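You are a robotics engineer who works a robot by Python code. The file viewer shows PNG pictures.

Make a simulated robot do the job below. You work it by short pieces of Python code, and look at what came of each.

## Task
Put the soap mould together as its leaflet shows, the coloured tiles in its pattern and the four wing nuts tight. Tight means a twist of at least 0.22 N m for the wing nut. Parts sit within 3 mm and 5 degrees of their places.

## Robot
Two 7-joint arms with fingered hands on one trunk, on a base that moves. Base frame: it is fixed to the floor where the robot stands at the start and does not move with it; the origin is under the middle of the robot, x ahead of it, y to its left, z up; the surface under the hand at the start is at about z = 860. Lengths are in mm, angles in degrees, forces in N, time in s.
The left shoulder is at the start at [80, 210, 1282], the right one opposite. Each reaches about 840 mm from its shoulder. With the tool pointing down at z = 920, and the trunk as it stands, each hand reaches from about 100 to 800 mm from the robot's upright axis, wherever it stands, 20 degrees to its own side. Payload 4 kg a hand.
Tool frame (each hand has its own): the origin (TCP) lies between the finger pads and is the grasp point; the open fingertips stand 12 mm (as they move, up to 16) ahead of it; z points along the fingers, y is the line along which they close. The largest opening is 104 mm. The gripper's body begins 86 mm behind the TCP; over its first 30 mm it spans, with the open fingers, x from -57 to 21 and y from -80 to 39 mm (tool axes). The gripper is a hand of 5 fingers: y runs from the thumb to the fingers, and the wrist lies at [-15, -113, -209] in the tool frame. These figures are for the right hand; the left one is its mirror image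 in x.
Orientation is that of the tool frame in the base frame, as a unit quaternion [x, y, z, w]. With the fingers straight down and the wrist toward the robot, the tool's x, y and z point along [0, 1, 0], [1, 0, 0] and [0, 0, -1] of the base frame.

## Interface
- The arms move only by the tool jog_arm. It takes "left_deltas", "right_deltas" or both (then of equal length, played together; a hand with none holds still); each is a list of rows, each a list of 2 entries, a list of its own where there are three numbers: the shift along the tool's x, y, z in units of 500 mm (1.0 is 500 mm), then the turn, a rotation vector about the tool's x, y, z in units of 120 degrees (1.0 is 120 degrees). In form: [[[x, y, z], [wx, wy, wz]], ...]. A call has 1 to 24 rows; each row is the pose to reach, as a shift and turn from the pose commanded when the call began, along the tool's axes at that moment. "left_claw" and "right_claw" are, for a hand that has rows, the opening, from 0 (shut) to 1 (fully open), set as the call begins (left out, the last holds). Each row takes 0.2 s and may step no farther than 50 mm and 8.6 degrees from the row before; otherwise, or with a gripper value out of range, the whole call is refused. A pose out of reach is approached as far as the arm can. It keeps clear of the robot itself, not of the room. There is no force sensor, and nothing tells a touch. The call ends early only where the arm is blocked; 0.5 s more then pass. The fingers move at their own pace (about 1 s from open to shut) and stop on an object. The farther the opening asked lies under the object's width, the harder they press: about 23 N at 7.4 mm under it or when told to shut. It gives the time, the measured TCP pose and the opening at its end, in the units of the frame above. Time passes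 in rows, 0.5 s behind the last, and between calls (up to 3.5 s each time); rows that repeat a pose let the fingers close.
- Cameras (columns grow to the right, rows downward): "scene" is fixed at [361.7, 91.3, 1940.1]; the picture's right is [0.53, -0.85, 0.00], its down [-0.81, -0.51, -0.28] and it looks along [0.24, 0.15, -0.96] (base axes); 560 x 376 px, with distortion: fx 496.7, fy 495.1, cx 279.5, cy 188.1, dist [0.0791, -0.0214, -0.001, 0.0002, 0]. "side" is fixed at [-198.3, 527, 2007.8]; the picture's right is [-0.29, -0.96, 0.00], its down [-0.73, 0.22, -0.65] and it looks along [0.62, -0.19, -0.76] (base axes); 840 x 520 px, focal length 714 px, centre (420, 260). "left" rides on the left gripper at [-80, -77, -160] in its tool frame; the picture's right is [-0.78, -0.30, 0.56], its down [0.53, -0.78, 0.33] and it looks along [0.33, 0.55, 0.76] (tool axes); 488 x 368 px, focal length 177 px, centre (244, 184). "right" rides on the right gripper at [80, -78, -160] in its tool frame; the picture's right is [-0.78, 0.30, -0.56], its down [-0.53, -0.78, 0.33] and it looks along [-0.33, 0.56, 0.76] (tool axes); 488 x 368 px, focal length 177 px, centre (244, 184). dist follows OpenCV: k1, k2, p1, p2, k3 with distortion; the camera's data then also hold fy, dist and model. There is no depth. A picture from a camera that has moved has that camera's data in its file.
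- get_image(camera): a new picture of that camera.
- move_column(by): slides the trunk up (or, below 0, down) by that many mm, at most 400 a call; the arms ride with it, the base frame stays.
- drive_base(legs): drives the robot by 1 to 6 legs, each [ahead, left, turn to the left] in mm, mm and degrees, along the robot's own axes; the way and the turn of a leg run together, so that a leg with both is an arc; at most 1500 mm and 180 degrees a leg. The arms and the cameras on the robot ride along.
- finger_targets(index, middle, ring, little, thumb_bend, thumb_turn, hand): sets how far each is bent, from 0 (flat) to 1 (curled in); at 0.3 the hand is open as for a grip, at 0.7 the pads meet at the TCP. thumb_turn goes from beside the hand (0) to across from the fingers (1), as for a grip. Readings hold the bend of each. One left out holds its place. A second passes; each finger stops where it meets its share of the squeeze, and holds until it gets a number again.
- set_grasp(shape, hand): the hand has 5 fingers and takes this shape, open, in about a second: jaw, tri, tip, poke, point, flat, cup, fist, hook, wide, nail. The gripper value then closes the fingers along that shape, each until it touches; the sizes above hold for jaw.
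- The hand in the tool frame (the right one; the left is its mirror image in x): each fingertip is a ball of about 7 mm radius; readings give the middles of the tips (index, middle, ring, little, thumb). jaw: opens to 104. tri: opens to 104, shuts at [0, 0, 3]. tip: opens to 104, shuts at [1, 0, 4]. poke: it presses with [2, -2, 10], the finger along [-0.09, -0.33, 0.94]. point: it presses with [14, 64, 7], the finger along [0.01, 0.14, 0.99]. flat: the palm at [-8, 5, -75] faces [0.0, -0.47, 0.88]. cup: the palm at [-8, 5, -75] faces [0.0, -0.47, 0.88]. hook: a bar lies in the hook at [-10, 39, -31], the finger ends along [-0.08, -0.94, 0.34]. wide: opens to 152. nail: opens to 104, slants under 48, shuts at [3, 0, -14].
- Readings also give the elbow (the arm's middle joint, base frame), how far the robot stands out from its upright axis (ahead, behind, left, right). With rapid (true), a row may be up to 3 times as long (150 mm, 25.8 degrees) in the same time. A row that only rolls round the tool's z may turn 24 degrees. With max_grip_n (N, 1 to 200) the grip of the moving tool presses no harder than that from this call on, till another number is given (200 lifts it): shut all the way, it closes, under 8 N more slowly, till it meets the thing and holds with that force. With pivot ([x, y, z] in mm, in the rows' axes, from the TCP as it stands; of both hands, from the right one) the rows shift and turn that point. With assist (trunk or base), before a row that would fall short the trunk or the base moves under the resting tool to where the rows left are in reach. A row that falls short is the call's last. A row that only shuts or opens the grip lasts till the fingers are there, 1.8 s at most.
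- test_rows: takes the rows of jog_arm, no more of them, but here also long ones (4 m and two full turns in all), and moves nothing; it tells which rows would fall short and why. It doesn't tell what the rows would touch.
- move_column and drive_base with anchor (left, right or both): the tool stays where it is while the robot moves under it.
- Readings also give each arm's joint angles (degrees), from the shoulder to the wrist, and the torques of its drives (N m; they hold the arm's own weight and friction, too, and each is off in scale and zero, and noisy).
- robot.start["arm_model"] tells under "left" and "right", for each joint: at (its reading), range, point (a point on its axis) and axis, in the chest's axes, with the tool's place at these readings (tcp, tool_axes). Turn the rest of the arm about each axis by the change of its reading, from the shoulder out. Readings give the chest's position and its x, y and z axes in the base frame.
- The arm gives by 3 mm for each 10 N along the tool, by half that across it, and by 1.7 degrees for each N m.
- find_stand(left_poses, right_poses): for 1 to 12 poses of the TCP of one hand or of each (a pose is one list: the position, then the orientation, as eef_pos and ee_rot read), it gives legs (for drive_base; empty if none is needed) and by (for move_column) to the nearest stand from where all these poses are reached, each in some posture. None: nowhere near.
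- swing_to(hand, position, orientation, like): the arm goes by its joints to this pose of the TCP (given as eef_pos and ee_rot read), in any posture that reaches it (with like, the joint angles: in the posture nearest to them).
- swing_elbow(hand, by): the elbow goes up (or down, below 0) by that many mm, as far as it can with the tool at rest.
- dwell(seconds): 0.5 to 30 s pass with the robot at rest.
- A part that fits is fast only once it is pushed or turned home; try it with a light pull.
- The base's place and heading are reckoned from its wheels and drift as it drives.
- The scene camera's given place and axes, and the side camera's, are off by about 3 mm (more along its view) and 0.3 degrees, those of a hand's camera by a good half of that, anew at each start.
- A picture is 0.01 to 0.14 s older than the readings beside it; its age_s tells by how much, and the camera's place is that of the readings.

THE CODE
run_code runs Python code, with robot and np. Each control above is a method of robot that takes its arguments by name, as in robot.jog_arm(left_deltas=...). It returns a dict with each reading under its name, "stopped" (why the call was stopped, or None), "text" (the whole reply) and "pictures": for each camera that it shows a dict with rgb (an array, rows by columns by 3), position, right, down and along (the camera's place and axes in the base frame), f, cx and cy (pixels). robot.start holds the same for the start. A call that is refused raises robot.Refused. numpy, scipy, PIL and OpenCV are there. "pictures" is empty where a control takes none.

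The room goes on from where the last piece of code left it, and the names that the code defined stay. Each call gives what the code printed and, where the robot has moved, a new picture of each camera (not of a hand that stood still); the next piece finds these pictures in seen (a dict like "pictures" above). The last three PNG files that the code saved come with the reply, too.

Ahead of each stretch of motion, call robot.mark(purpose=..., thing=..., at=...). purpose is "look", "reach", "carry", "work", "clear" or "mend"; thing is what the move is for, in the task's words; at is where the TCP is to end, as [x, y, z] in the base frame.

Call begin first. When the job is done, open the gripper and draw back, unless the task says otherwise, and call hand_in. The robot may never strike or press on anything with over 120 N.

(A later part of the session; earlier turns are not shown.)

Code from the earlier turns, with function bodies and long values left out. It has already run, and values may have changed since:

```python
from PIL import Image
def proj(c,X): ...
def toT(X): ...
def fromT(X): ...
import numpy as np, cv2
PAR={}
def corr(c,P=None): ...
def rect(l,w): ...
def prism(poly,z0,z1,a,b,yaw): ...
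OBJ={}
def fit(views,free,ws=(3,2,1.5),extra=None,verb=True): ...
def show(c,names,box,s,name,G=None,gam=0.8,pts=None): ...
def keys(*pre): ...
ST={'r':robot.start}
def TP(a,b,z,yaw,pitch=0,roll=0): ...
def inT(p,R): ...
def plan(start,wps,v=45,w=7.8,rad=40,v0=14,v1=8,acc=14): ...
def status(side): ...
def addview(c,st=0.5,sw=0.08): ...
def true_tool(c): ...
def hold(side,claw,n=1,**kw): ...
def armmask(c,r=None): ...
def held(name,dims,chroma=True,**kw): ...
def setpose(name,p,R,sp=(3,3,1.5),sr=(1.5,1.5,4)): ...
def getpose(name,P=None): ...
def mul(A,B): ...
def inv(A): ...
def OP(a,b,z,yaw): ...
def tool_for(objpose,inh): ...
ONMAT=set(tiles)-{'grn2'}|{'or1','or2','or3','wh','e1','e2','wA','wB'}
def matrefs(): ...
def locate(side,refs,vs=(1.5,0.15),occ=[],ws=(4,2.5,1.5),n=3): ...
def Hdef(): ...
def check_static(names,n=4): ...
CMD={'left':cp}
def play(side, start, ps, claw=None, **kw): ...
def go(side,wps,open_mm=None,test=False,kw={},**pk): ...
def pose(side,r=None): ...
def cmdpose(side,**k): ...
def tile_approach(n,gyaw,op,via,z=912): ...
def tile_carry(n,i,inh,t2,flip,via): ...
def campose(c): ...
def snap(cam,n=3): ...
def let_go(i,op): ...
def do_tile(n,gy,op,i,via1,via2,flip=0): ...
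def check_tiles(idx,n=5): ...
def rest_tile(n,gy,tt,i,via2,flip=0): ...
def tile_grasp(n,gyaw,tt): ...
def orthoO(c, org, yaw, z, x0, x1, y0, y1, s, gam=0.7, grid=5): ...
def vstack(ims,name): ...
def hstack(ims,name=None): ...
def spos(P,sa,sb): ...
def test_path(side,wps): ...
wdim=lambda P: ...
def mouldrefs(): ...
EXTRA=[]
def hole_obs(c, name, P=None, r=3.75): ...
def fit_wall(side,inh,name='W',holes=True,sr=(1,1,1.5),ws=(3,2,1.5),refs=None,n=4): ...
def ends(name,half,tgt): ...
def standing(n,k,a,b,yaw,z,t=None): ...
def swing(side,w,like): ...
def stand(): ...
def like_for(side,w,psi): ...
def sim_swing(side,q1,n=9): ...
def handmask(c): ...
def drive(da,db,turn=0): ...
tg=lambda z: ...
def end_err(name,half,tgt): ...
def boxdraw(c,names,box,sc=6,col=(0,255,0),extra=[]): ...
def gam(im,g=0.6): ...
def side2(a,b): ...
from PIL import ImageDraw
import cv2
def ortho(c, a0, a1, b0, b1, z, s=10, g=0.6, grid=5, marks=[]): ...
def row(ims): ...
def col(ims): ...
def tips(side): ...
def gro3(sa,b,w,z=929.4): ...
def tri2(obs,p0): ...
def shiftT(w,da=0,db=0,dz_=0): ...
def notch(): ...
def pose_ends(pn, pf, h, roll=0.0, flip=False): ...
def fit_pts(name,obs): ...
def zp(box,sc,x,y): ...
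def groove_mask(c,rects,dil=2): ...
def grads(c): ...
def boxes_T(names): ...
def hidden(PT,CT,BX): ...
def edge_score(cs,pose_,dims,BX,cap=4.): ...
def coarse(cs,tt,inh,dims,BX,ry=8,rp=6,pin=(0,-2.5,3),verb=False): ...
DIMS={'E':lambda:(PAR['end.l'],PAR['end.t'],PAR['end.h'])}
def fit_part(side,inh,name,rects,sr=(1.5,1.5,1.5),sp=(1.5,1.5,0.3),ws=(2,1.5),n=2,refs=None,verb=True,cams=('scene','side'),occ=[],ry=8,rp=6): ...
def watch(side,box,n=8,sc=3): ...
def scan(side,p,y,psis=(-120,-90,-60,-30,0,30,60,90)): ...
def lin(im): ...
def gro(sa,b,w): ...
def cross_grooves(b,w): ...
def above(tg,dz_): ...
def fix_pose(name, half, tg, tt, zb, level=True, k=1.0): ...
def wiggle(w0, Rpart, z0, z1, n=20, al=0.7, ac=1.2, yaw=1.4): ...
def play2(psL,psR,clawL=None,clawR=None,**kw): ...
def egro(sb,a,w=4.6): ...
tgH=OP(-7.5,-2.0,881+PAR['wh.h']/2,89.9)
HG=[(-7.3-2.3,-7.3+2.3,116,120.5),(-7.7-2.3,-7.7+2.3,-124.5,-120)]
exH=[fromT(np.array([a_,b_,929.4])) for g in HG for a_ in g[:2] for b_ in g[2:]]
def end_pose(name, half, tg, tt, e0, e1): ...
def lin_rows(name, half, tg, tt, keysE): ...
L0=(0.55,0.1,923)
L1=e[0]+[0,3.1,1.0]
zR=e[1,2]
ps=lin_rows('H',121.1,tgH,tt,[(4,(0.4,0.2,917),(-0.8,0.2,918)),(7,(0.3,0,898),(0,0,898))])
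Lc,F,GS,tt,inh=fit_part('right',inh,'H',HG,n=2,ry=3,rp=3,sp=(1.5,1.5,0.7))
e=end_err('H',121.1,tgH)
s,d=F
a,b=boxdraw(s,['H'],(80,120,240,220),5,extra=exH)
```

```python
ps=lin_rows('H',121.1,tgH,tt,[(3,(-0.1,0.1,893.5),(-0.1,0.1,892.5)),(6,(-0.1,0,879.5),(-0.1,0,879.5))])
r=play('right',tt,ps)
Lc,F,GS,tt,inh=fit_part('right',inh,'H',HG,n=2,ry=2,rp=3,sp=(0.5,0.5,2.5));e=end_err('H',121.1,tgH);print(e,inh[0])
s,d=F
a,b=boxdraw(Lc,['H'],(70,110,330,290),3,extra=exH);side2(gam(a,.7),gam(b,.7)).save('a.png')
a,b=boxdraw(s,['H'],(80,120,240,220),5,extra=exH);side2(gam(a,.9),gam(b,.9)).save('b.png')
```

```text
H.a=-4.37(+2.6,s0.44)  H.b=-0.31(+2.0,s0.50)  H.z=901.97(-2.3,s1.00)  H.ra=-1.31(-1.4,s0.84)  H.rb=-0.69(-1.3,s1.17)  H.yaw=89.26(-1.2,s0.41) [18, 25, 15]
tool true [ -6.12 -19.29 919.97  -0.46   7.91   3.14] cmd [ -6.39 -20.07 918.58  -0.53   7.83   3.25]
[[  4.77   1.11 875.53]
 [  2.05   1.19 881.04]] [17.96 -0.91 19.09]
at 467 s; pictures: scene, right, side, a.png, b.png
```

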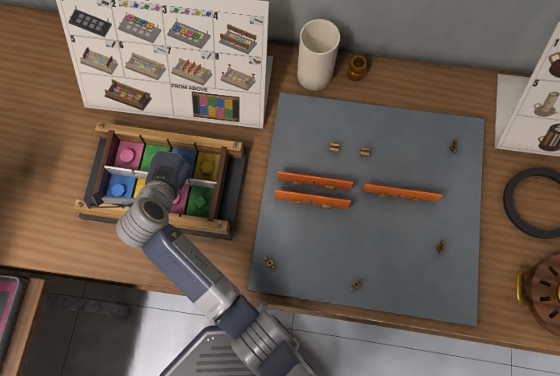

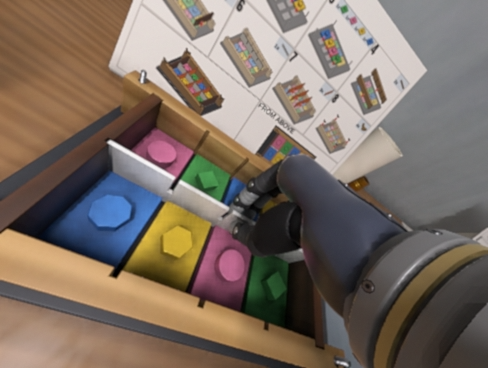

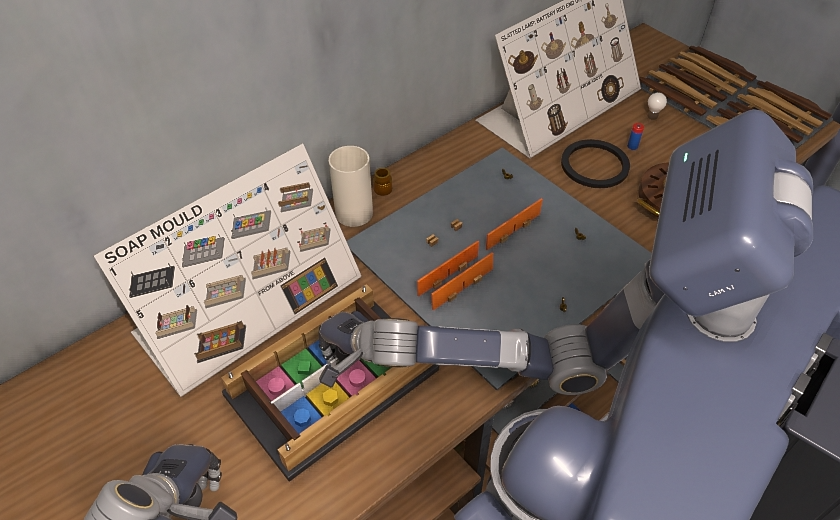

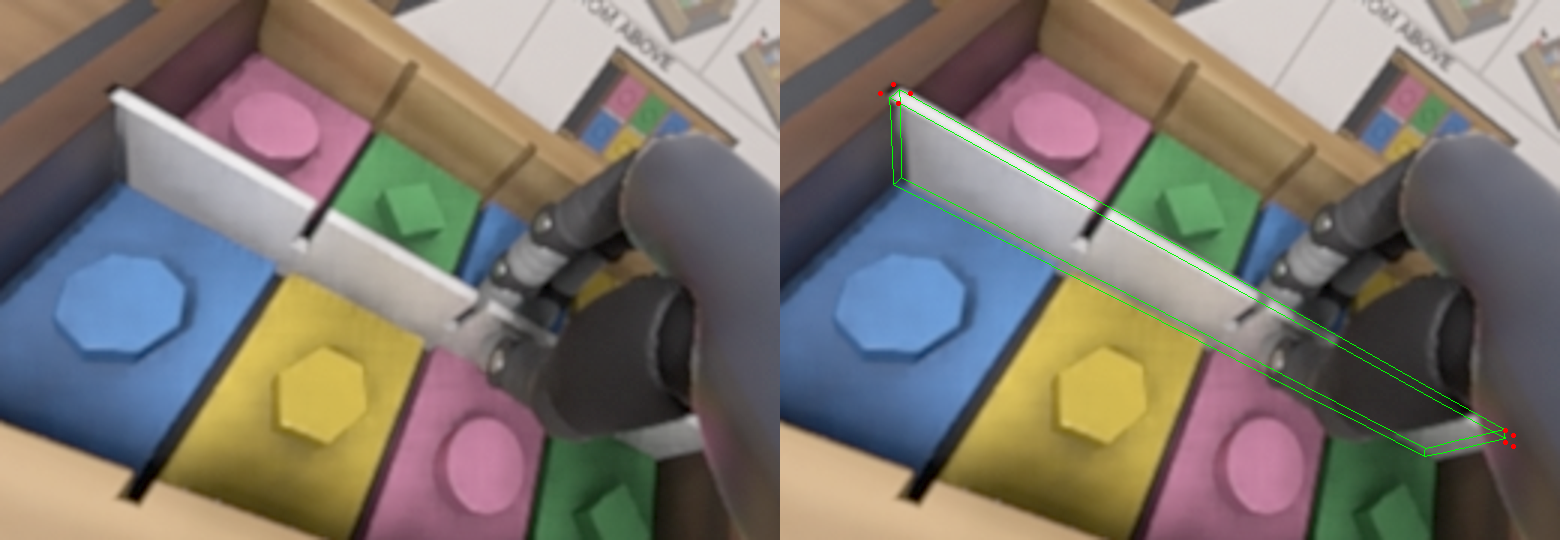

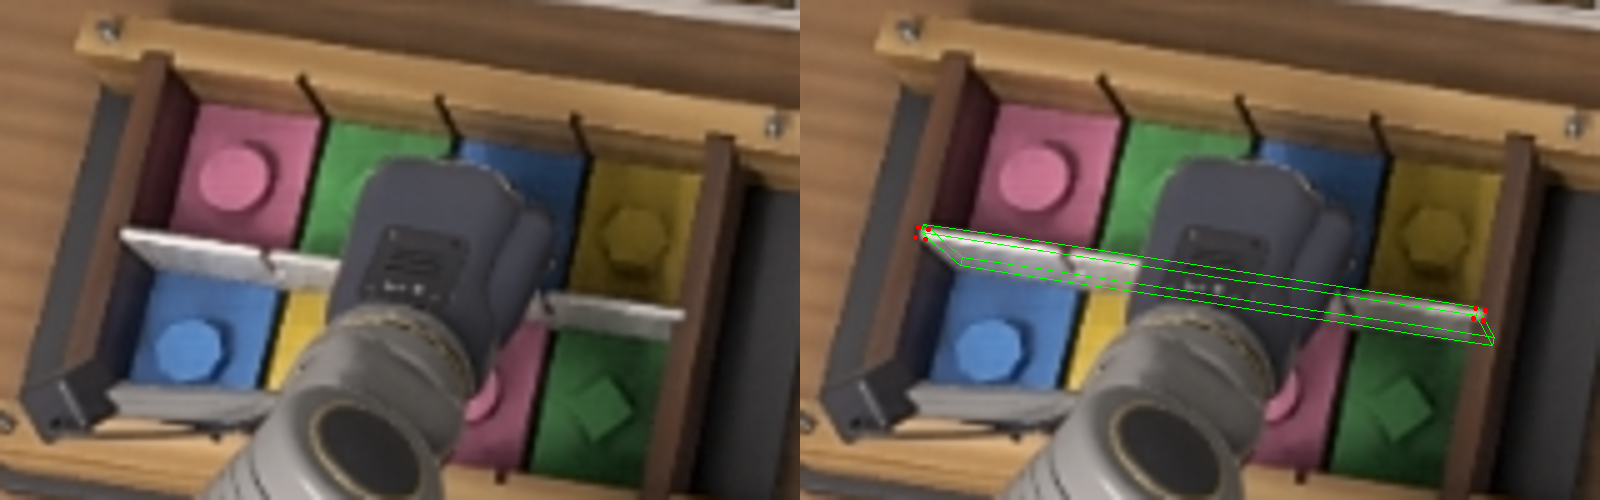

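```python
Lc=snap('right',6);handmask(Lc);addview(Lc,1.5,0.15);s=snap('scene',6);d=snap('side',6)
refs=[n for n in mouldrefs()];fit([(Lc,refs,refs+['H'])],keys(Lc['vid']+'.'),ws=(4,2.5,1.5))
def vplane(c,a,b0,b1,z0,z1,s=14,g=1.0,marks=[]):
    cc=corr(c,PAR);Z,B=np.meshgrid(np.arange(z1,z0,-1/s),np.arange(b1,b0,-1/s),indexing='ij')
    P=fromT(np.c_[np.full(Z.size,a),B.ravel(),Z.ravel()]);u=proj(cc,P).reshape(*Z.shape,2).astype(np.float32)
    x=cv2.remap(np.asarray(c['rgb']).astype(np.float32),u[...,0],u[...,1],cv2.INTER_CUBIC);im=Image.fromarray((255*(np.clip(x,0,255)/255)**g).astype(np.uint8));dr=ImageDraw.Draw(im)
    for b in np.arange(np.ceil(b0/2)*2,b1,2): dr.line([((b1-b)*s,0),((b1-b)*s,6)],fill=(0,255,255));dr.text(((b1-b)*s-8,8),'%d'%b,fill=(0,255,255))
    for z in np.arange(np.ceil(z0/5)*5,z1,5): dr.text((2,(z1-z)*s-5),'%d'%z,fill=(255,255,0))
    for b in marks: dr.line([((b1-b)*s,20),((b1-b)*s,im.height)],fill=(0,255,0))
    return im
col([row([vplane(c_,-9.4,b_-12,b_+12,898,934,marks=[b_-2.3,b_+2.3]) for c_ in(Lc,s,d)]) for b_ in(57.7,)]+[row([vplane(Lc,-9.4,-2.25-12,-2.25+12,898,934,marks=[-2.25-2.3,-2.25+2.3]),vplane(s,-9.4,-62.25-12,-62.25+12,898,934,marks=[-62.25-2.3,-62.25+2.3]),vplane(d,-9.4,-2.25-12,-2.25+12,898,934,marks=[-2.25-2.3,-2.25+2.3])])]).save('a.png')
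col([row([ortho(Lc,a_-12,a_+12,b_-14,b_+14,z_,s=12,g=0.9,marks=[[(a_-10,b_+k_),(a_+10,b_+k_)] for k_ in(-2.3,2.3)]) for b_ in(57.7,-2.25,-62.25)]) for a_,z_ in((73,929.4),(-7.4,928.6),(-88,929.4))]).save('b.png')
```

```text
median px 0.145 n 622 [('right', 622)]
at 467 s; pictures: a.png, b.png
```

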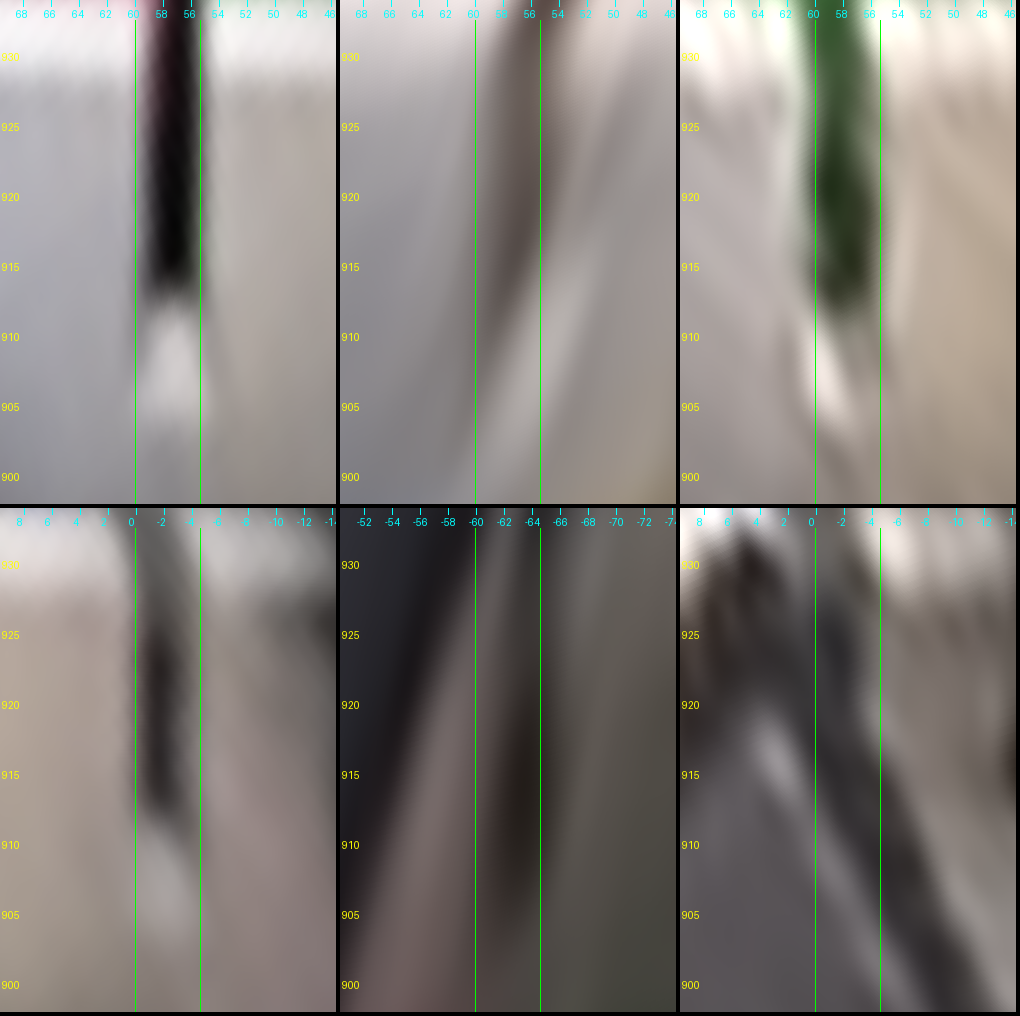

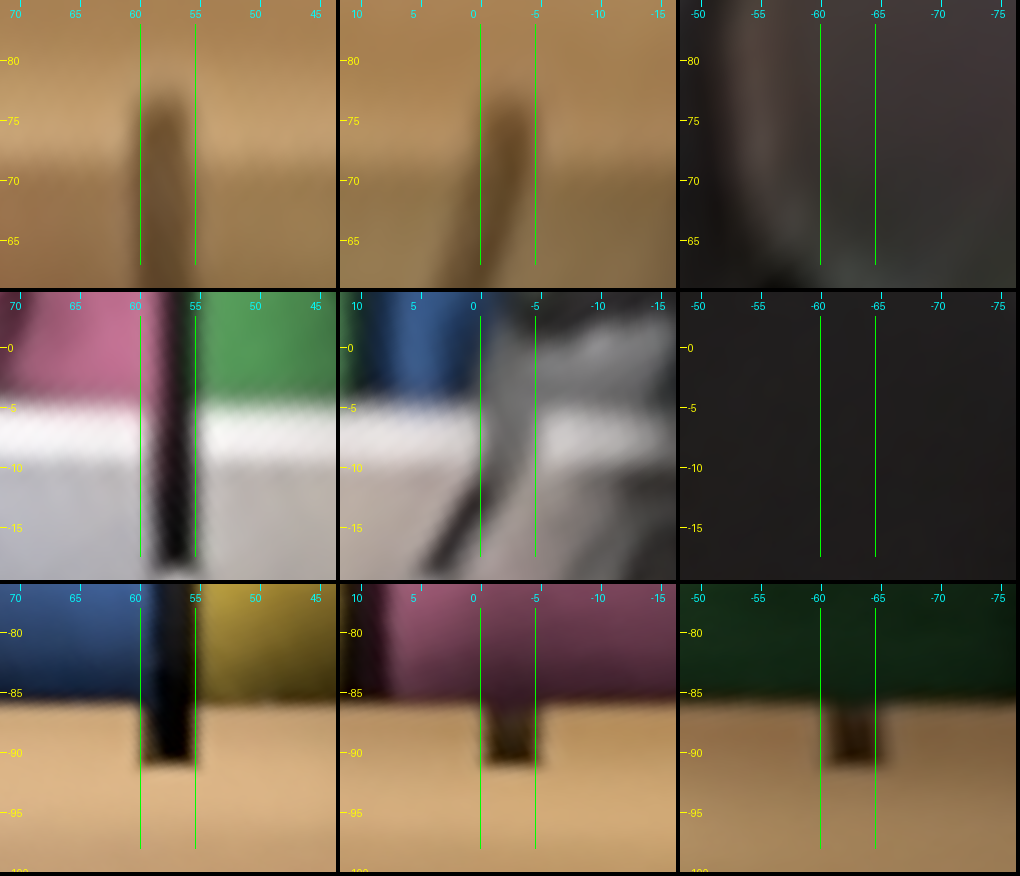

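```python
standing('HW','wh',-7.25,-2.3,89.95,881,'or');EXTRA.append('HW')
OFF=25
def or_hover(n): return TP(PAR[n+'.a'],PAR[n+'.b']+OFF,937,0)
c0=inT(*CMD['right']);wh_=or_hover('or2');p_=inT(*wh_)
wps=[shiftT(CMD['right'],0,0,60),TP(p_[0],p_[1],980,0),wh_]
r=go('right',wps,test=True);assert 'every row' in r['text']
robot.mark(purpose='clear',thing='white long divider',at=[float(x) for x in wps[0][0]])
hold('right',18)
robot.mark(purpose='reach',thing='orange cross divider',at=[float(x) for x in shiftT(wh_,0,0,-31)[0]])
r=go('right',wps,v0=8)
c,tt=locate('right',matrefs());print(r['right_fingertips'])
s,d=check_static(['WN','WF','ER','EL','HW']);print({k:round(PAR[k],2) for k in keys('HW.')})
a,b=boxdraw(s,['HW'],(70,115,250,245),4,extra=exH);side2(gam(a,.9),gam(b,.9)).save('a.png')
```

```text
11 rows: every row is in reach
t=471.5 right T [  -4.52 -305.54  938.7     0.01    0.19    0.13] w 18.6 q [-10.7, 14.2, 8.1, 104.7, -9.1, -82.0, 10.3] elbowT [-367. -377.  986.] stopped None
median px 0.092 n 76 [('right', 76)]
true [  -4.83 -304.16  939.39    0.07    0.33    0.24] true-read [-0.72 -0.04  0.01  0.04  0.12  0.02] sd [0.59 0.5  0.71]
[[8.9, 16.4, 3.3], [-9.4, 15.2, 3.9], [-24.2, -7.6, -54.5], [-37.4, -7.6, -61.1], [-0.1, -17.0, 2.7]]
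median px 0.103 n 752 [('scene', 365), ('side', 387)]
WN [0.03, 0.46, -0.02] [np.float64(0.11), np.float64(0.11), np.float64(0.06)]
WF [-0.06, 0.4, -0.02] [np.float64(0.13), np.float64(0.12), np.float64(0.07)]
ER [-0.0, -0.06, -0.1] [np.float64(2.0), np.float64(0.13), np.float64(0.17)]
EL [-0.0, 0.38, -0.07] [np.float64(2.0), np.float64(0.12), np.float64(0.16)]
HW [2.63, -0.0, 0.03] [np.float64(0.16), np.float64(2.0), np.float64(0.14)]
{'HW.a': -4.62, 'HW.b': -2.3, 'HW.yaw': 89.98, 'HW.z': 881.0}
at 472 s; pictures: scene, right, side, a.png
```

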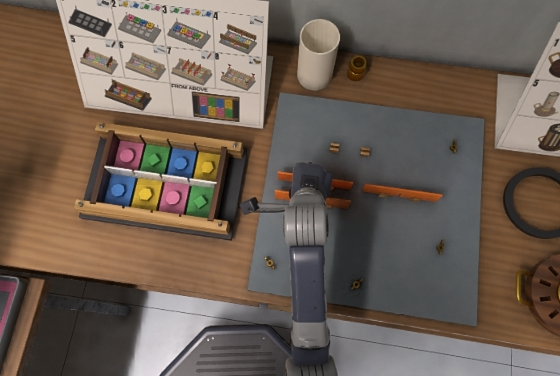

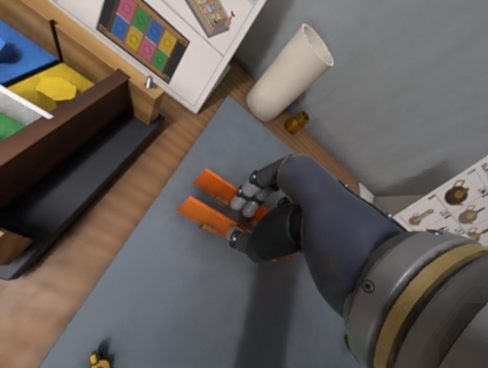

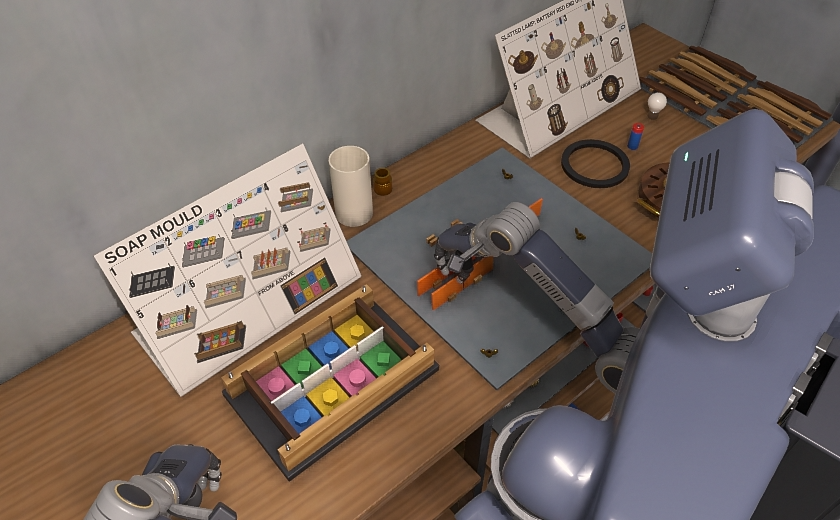

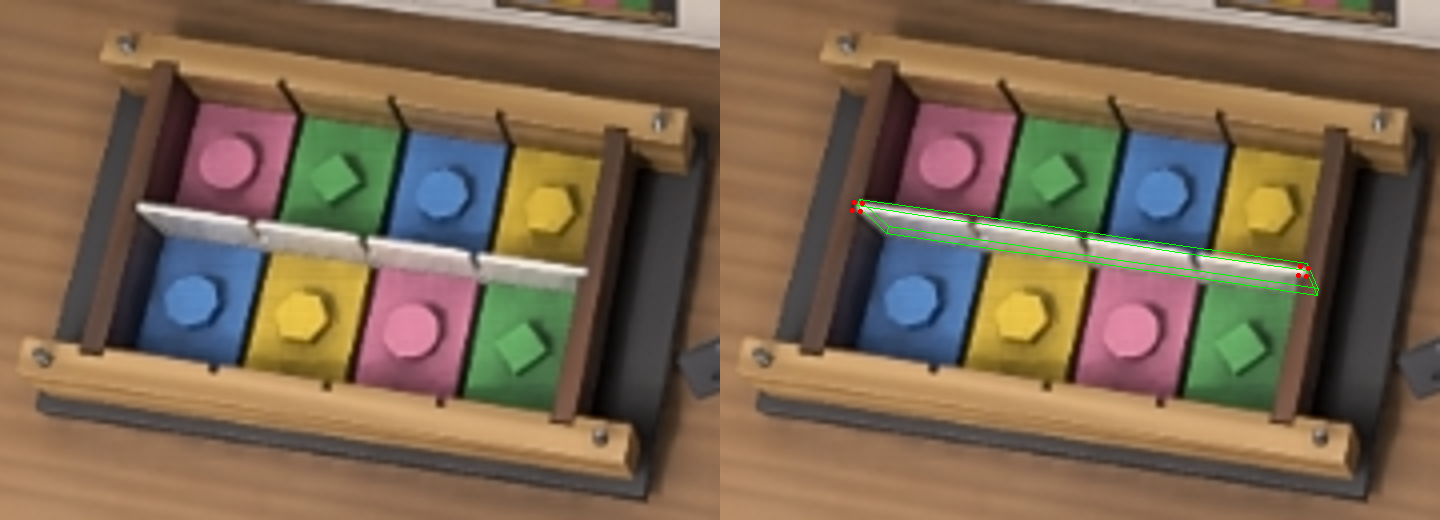

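```python
PAR['HW.a']=-7.25;PAR['HW.yaw']=89.95
OBJ['HW']['f']=lambda P:prism(rect(P['wh.l'],P['or.t']),893.,928.6,P['HW.a'],P['HW.b'],P['HW.yaw'])
held('O',lambda P:(P['or.l'],P['or.t'],P['or.h']),chroma=True,mode='all',gmin=9,wmax=30);DIMS['O']=lambda:(PAR['or.l'],PAR['or.t'],PAR['or.h'])
print(OBJ['or2'])
def pick_or(n):
    c,tt=locate('right',matrefs()+['ER','WF','WN','base'])
    w=TP(PAR[n+'.a'],PAR[n+'.b']+OFF,905.5,PAR[n+'.yaw']-90)
    r=play('right',tt,plan(tt,[w],v=10,v0=5,v1=3,acc=4));status('right')
    c,tt=locate('right',matrefs()+['ER','WF','WN','base']);err=inT(*tt)-inT(*w);print(err)
    assert abs(err[0])<2.5 and abs(err[2])<2.5
    hold('right',0,max_grip_n=6);status('right');print(ST['r']['right_fingertips'],ST['r']['right_bend'])
    zO=toT(OBJ[n]['f'](PAR))[:,2].mean();i_=mul(inv(tt),OP(PAR[n+'.a'],PAR[n+'.b'],zO,PAR[n+'.yaw']));print(i_[0]);return i_
inh=pick_or('or2')
AO=-7.2;zO=881+PAR['or.h']/2
tgO=OP(AO,57.9,zO,180.2)
wt=tool_for(above(tgO,9),inh);print(inT(*wt));c0=inT(*CMD['right'])
wps=[TP(c0[0],c0[1],1000,c0[3]),TP(*inT(*wt)[:2],1000,90),wt]
r=go('right',wps,test=True)
```

```text
{'f': <function <lambda> at 0x7f60bf515bc0>, 'chroma': True}
median px 0.152 n 192 [('right', 192)]
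true [  -4.41 -304.25  938.45    0.28    0.47    0.19] true-read [-0.3  -0.14 -0.94  0.25  0.26 -0.03] sd [0.37 0.4  0.25]
t=472.8 right T [  -4.8  -305.42  904.6     0.01   -0.41    0.  ] w 18.6 q [-10.8, 11.1, 8.0, 101.2, -9.0, -76.2, 11.5] elbowT [-377. -381.  985.] stopped None
median px 0.136 n 162 [('right', 162)]
true [  -5.76 -304.61  904.33    0.21   -0.11   -0.07] true-read [-0.11  0.96 -0.87  0.14  0.26 -0.07] sd [0.32 0.36 0.22]
[-0.95  0.44 -1.17  0.11 -0.11 -0.07]
t=474.3 right T [  -4.48 -305.44  904.3    -0.09   -0.41    0.  ] w 0.6 q [-10.8, 11.1, 8.0, 101.2, -9.0, -76.1, 11.6] elbowT [-377. -381.  985.] stopped None
[[9.2, 4.0, 4.3], [-8.8, 6.8, 3.6], [-25.5, -6.9, -59.6], [-34.7, -7.7, -65.9], [-0.6, -10.3, 2.2]] [0.68, 0.7, 0.98, 0.99, 0.67, 1.0]
[-25.43   0.88  10.83]
[-32.64  56.91 972.64  90.31   0.07  -0.11]
17 rows: every row is in reach
at 474 s; pictures: scene, right, side
```

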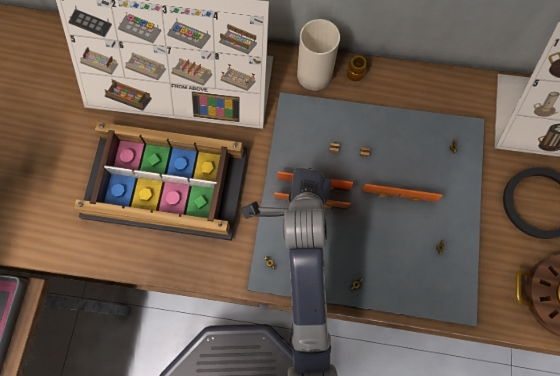

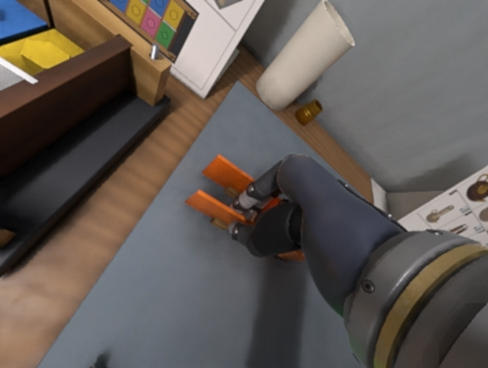

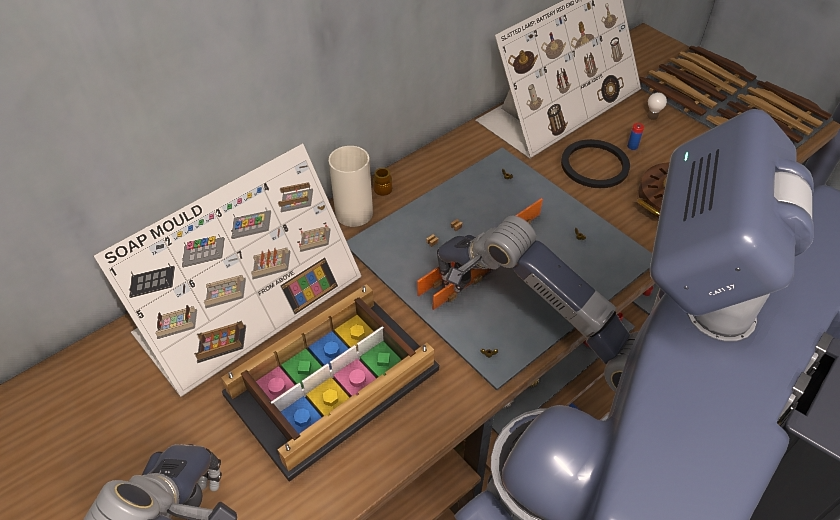

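```python
def carry_or(n,tg,inh):
    inh=(np.array([inh[0][0],-2.0,inh[0][2]]),inh[1])
    wt=tool_for(above(tg,9),inh);c0=inT(*CMD['right'])
    wps=[TP(c0[0],c0[1],1000,c0[3]),TP(*inT(*wt)[:2],1000,90),wt]
    r=go('right',wps,test=True);assert 'every row' in r['text']
    robot.mark(purpose='carry',thing='orange cross divider',at=[float(x) for x in tool_for(tg,inh)[0]])
    r=go('right',wps,v0=6,v1=5,rad=30,acc=10);print(r['right_fingertips']);ONMAT.discard(n);return inh
def OGr(tg): 
    b=toT(tg[0])[1];return [(-91,-86,b-0.3-2.5,b-0.3+2.5),(71.5,76.8,b+0.3-2.5,b+0.3+2.5)]
def look_or(tg,inh,ry=5,rp=4.5,n=2,pics=True,sp=(1.5,1.5,0.7)):
    G_=OGr(tg);Lc,F,GS,tt,inh=fit_part('right',inh,'O',G_,n=n,ry=ry,rp=rp,sp=sp);e=end_err('O',81.4,tg);print(e,inh[0])
    if pics:
        ex_=[fromT(np.array([a_,b_,929.4])) for g in G_ for a_ in g[:2] for b_ in g[2:]];s,d=F
        a,b=boxdraw(Lc,['O'],(150,150,310,300),5,extra=ex_);side2(gam(a,.8),gam(b,.8)).save('a.png');o=[]
        for c_,m in((s,48),(d,55)):
            u=proj(corr(c_,PAR),getpose('O')[0])[0].astype(int);a,b=boxdraw(c_,['O'],(u[0]-m,u[1]-m,u[0]+m,u[1]+m),int(400/m),extra=ex_);o.append(side2(gam(a,.8),gam(b,.8)))
        o[0].save('b.png');o[1].save('c.png')
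    return tt,inh,e
inh=carry_or('or2',tgO,inh)
tt,inh,e=look_or(tgO,inh,ry=8,rp=6)
```

```text
17 rows: every row is in reach
t=478.5 right T [-32.07  60.95 971.1   90.29  -0.07  -0.34] w 1.5 q [-28.5, 55.9, -5.1, 47.1, 31.5, -77.7, -48.1] elbowT [-229. -252. 1095.] stopped None
[[8.3, 3.4, 3.2], [-8.8, 6.8, 3.6], [-24.9, -4.8, -65.0], [-36.9, -5.0, -71.6], [-0.6, -10.3, 2.2]]
O.a=-7.01(-1.0,s0.20)  O.b=60.60(+1.0,s0.72)  O.z=960.18(-0.9,s0.58)  O.ra=-2.51(-2.5,s0.54)  O.rb=1.97(+1.9,s0.50)  O.yaw=-176.77(+2.9,s0.56) [27, 0, 20]
tool true [-31.45  61.4  971.93  90.39   0.03  -0.08] cmd [-32.65  59.78 972.64  90.31   0.07  -0.11]
[[ -0.44  -2.57 939.76]
 [ -0.8    5.91 933.77]] [-24.42  -0.95  11.77]
at 479 s; pictures: scene, right, side, a.png, b.png, c.png
```

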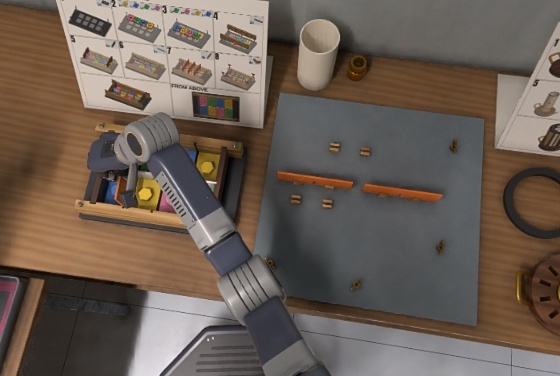

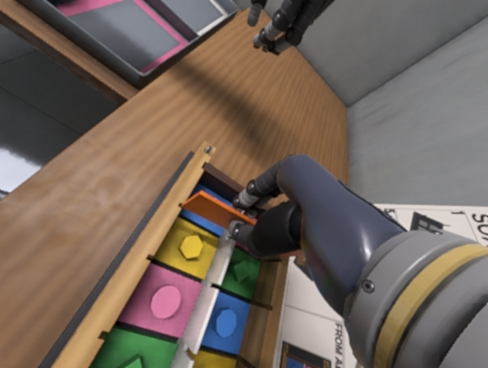

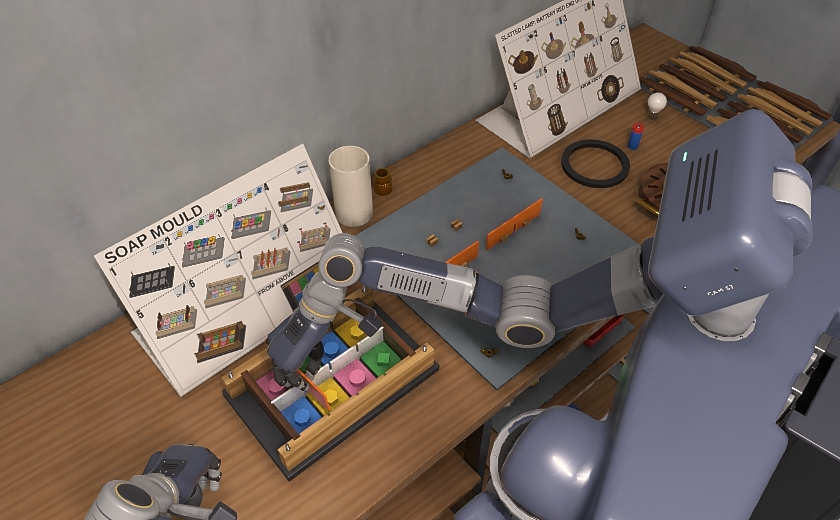

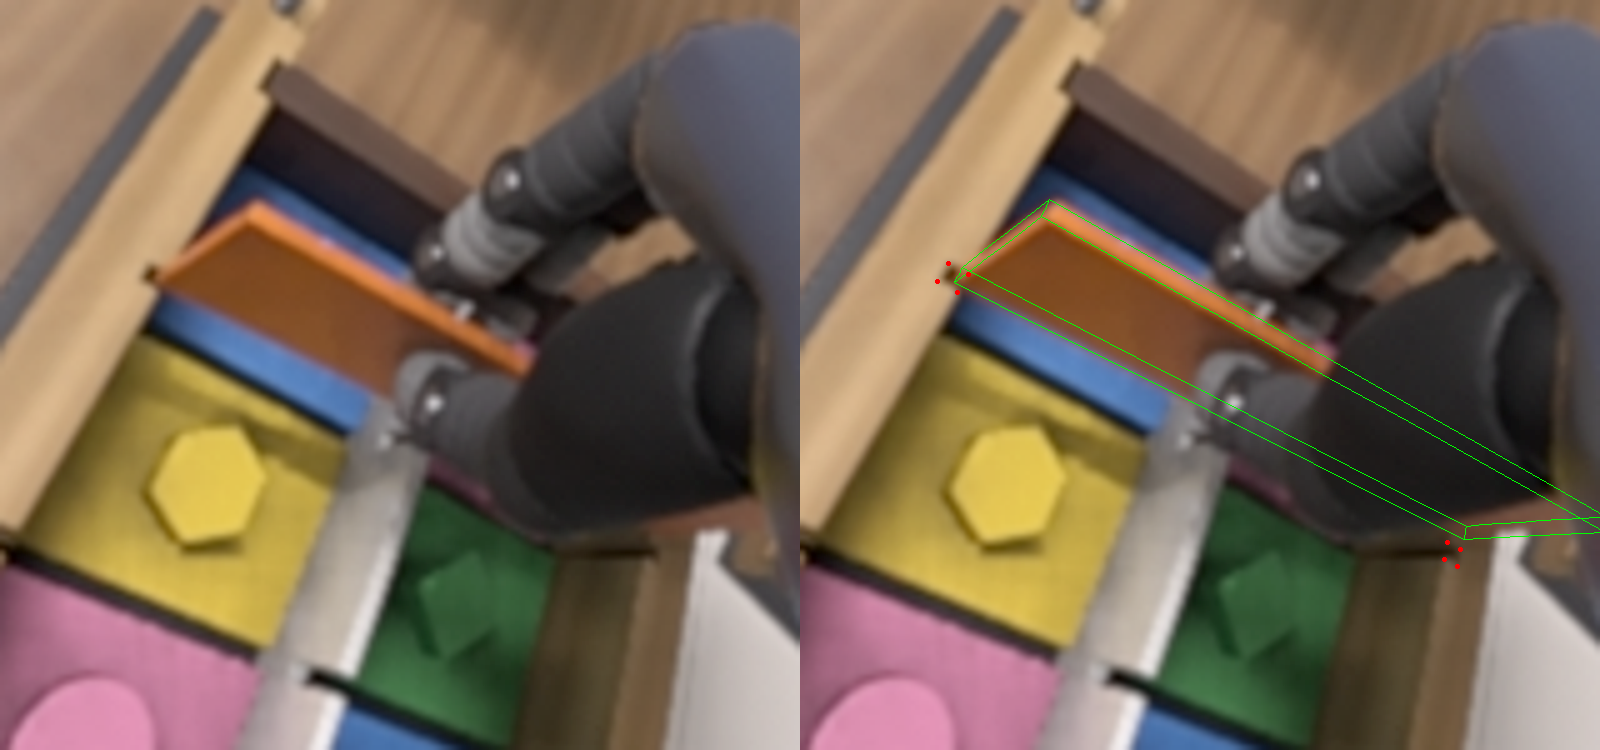

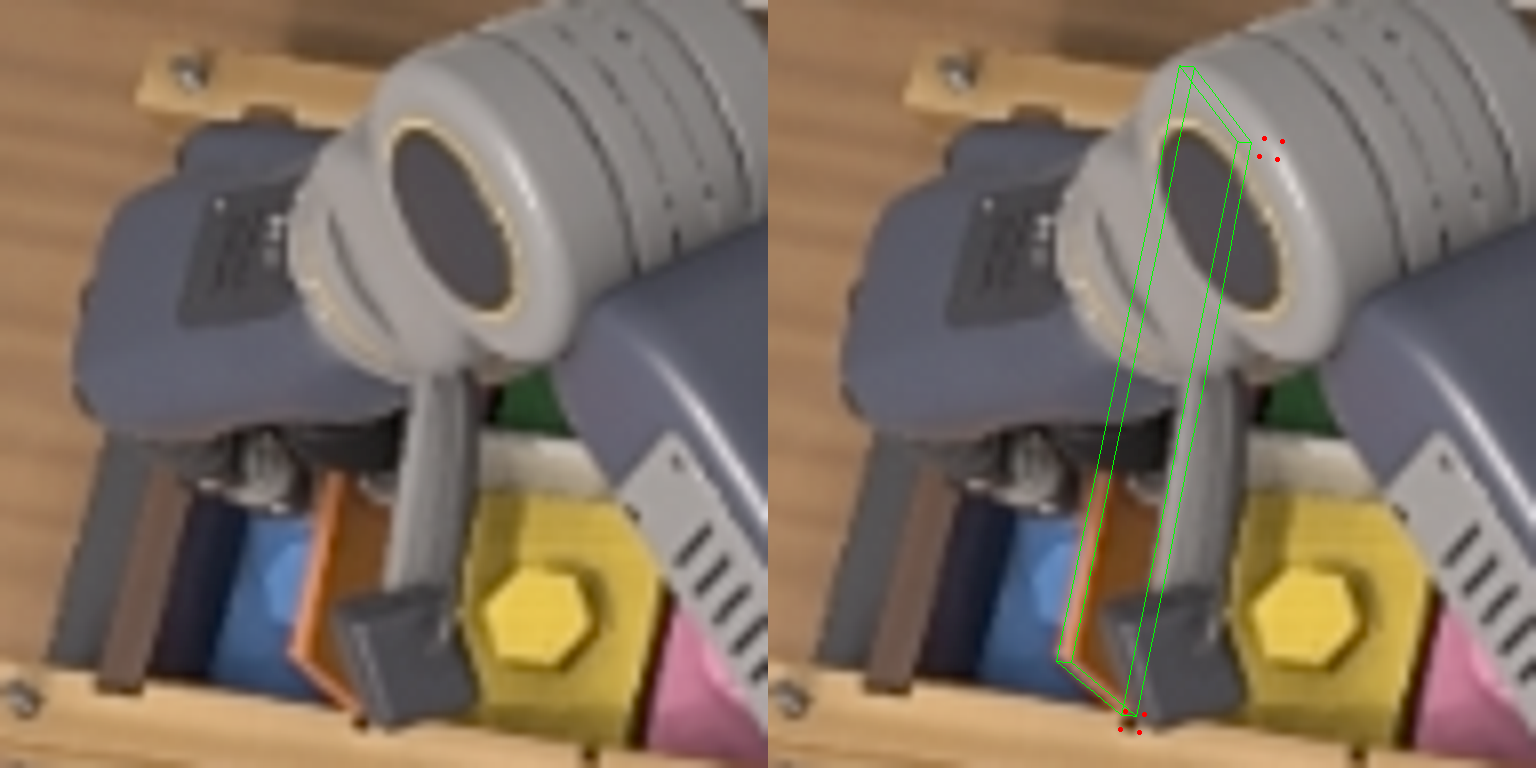

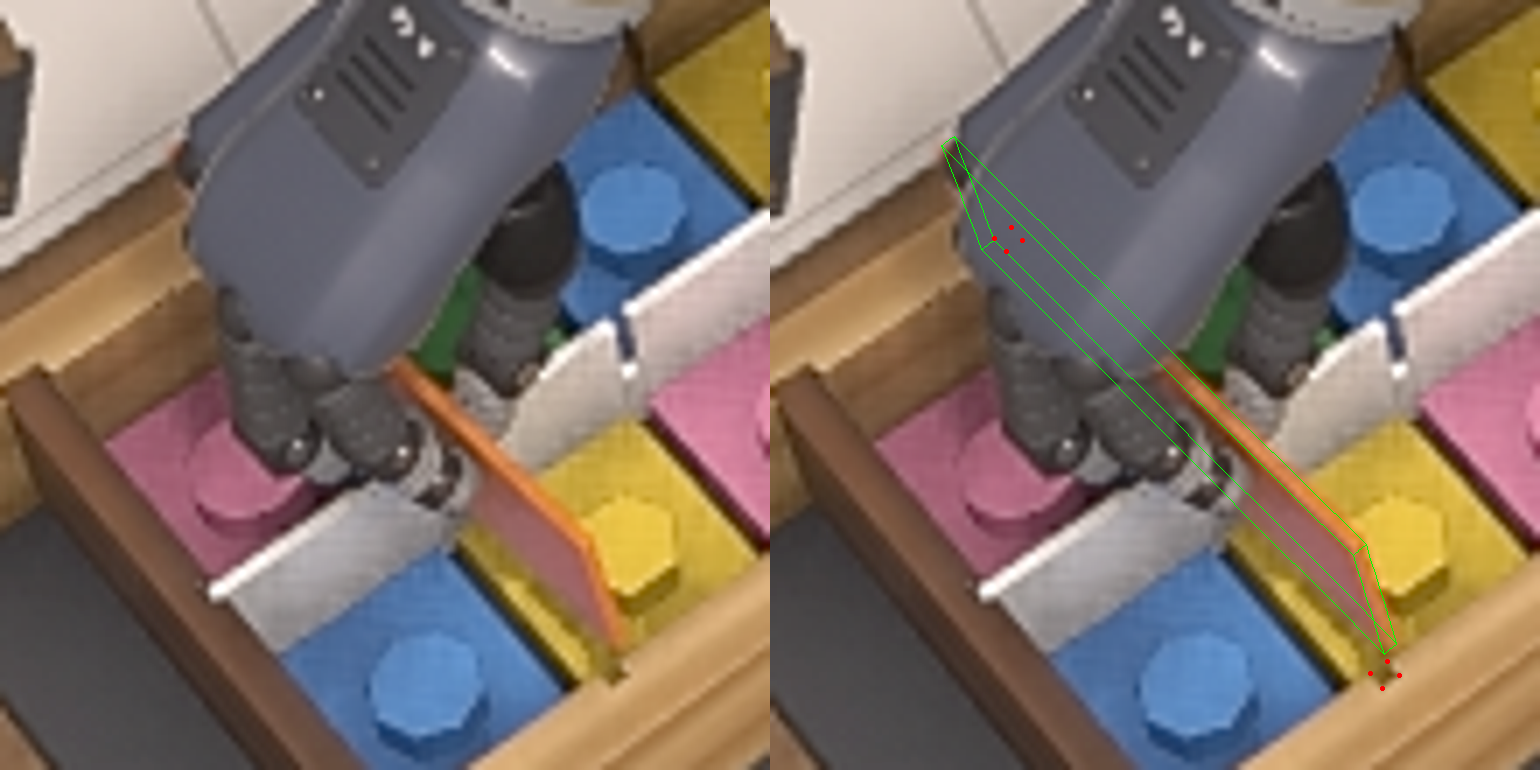

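```python
def fit_part(side,inh,name,rects,sr=(1.5,1.5,1.5),sp=(1.5,1.5,0.3),ws=(2,1.5),n=2,refs=None,verb=True,cams=('scene','side'),occ=[],ry=8,rp=6):
    Lc=snap(side,n);F=[snap(k,n) for k in cams];handmask(Lc);addview(Lc,1.5,0.15)
    refs=refs or mouldrefs()+matrefs()
    setpose(name,*mul(Lc['tool'],inh),sp=sp,sr=sr);H2=[]
    for c_ in F:
        if c_['name'] in('left','right'):
            handmask(c_);addview(c_,1.5,0.15);armmask(c_);fit([(c_,refs,refs+[name]+occ)],keys(c_['vid']+'.'),ws=(4,2.5,1.5),verb=False);H2.append(c_['vid'])
        else: armmask(c_)
    fit([(Lc,refs,refs+[name]+occ)],keys(Lc['vid']+'.'),ws=(4,2.5,1.5),verb=False)
    for c_ in [Lc]+F: groove_mask(c_,rects,2 if c_ is Lc else 1)
    inh1=coarse([(c_,corr(c_,PAR)) for c_ in [Lc]+F],true_tool(Lc),inh,DIMS[name](),boxes_T(EXTRA),ry,rp) if ry else inh
    setpose(name,*mul(true_tool(Lc),inh),sp=sp,sr=sr);p0={k:PAR[k] for k in keys(name+'.')}
    setpose(name,*mul(true_tool(Lc),inh1),sp=sp,sr=sr)
    V=[(Lc,refs+[name],refs+[name]+occ)]+[(c_,[name],refs+[name]+occ) for c_ in F];fr=keys(name+'.',Lc['vid']+'.')
    sd,GS=fit(V,fr,ws=ws,verb=False);tt=true_tool(Lc)
    if verb:
        print('  '.join('%s=%.2f(%+.1f,s%.2f)'%(k,PAR[k],(PAR[k]-p0[k]+180)%360-180,s_) for k,s_ in sd.items() if k in p0),[sum(len(a) for m,a in G.items() if m==name) for c_,G in GS])
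        print('tool true',inT(*tt),'cmd',inT(*CMD[side]))
    return Lc,F,GS,tt,mul(inv(tt),getpose(name))
LAST={}
def look_or(tg,inh,ry=5,rp=4.5,n=2,pics=True,sp=(1.5,1.5,0.7)):
    G_=OGr(tg);Lc,F,GS,tt,inh=fit_part('right',inh,'O',G_,n=n,ry=ry,rp=rp,sp=sp,cams=('scene','side','left'));e=end_err('O',81.4,tg);print(e,inh[0]);LAST.update(Lc=Lc,F=F,GS=GS)
    if pics:
        ex_=[fromT(np.array([a_,b_,929.4])) for g in G_ for a_ in g[:2] for b_ in g[2:]];s,d,l=F
        a,b=boxdraw(Lc,['O'],(150,150,310,300),5,extra=ex_);side2(gam(a,.8),gam(b,.8)).save('a.png');o=[]
        for c_,m in((l,50),(d,55)):
            u=proj(corr(c_,PAR),getpose('O')[0])[0].astype(int);a,b=boxdraw(c_,['O'],(u[0]-m,u[1]-m,u[0]+m,u[1]+m),int(400/m),extra=ex_);o.append(side2(gam(a,.8),gam(b,.8)))
        o[0].save('b.png');o[1].save('c.png')
    return tt,inh,e
tt,inh,e=look_or(tgO,inh,ry=3,rp=3,pics=False)
OBJ['O']['chroma']=False
tt,inh,e=look_or(tgO,inh,ry=3,rp=3)
show(LAST['Lc'],['O'],(150,150,310,300),6,'c.png',G=LAST['GS'][0][1])
```

```text
O.a=-7.56(-0.5,s0.16)  O.b=60.48(-0.1,s0.21)  O.z=959.62(-0.5,s0.29)  O.ra=-2.09(+0.4,s0.40)  O.rb=3.64(+1.7,s0.27)  O.yaw=-176.65(+0.1,s0.16) [30, 0, 21, 75]
tool true [-31.55  61.52 971.84  90.38   0.08  -0.16] cmd [-32.65  59.78 972.64  90.31   0.07  -0.11]
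[[ -1.54  -2.65 941.57]
 [ -2.16   6.11 930.9 ]] [-23.97  -1.16  12.25]
O.a=-6.77(+0.8,s0.14)  O.b=60.73(+0.4,s0.18)  O.z=959.67(-0.0,s0.27)  O.ra=-2.35(-0.3,s0.32)  O.rb=3.42(-0.2,s0.25)  O.yaw=-176.39(+0.2,s0.14) [38, 0, 23, 77]
tool true [-31.61  61.39 971.88  90.39   0.12  -0.08] cmd [-32.65  59.78 972.64  90.31   0.07  -0.11]
[[ -0.66  -2.87 941.34]
 [ -1.28   6.6  931.24]] [-24.81  -0.81  12.26]
at 479 s; pictures: a.png, b.png, c.png
```

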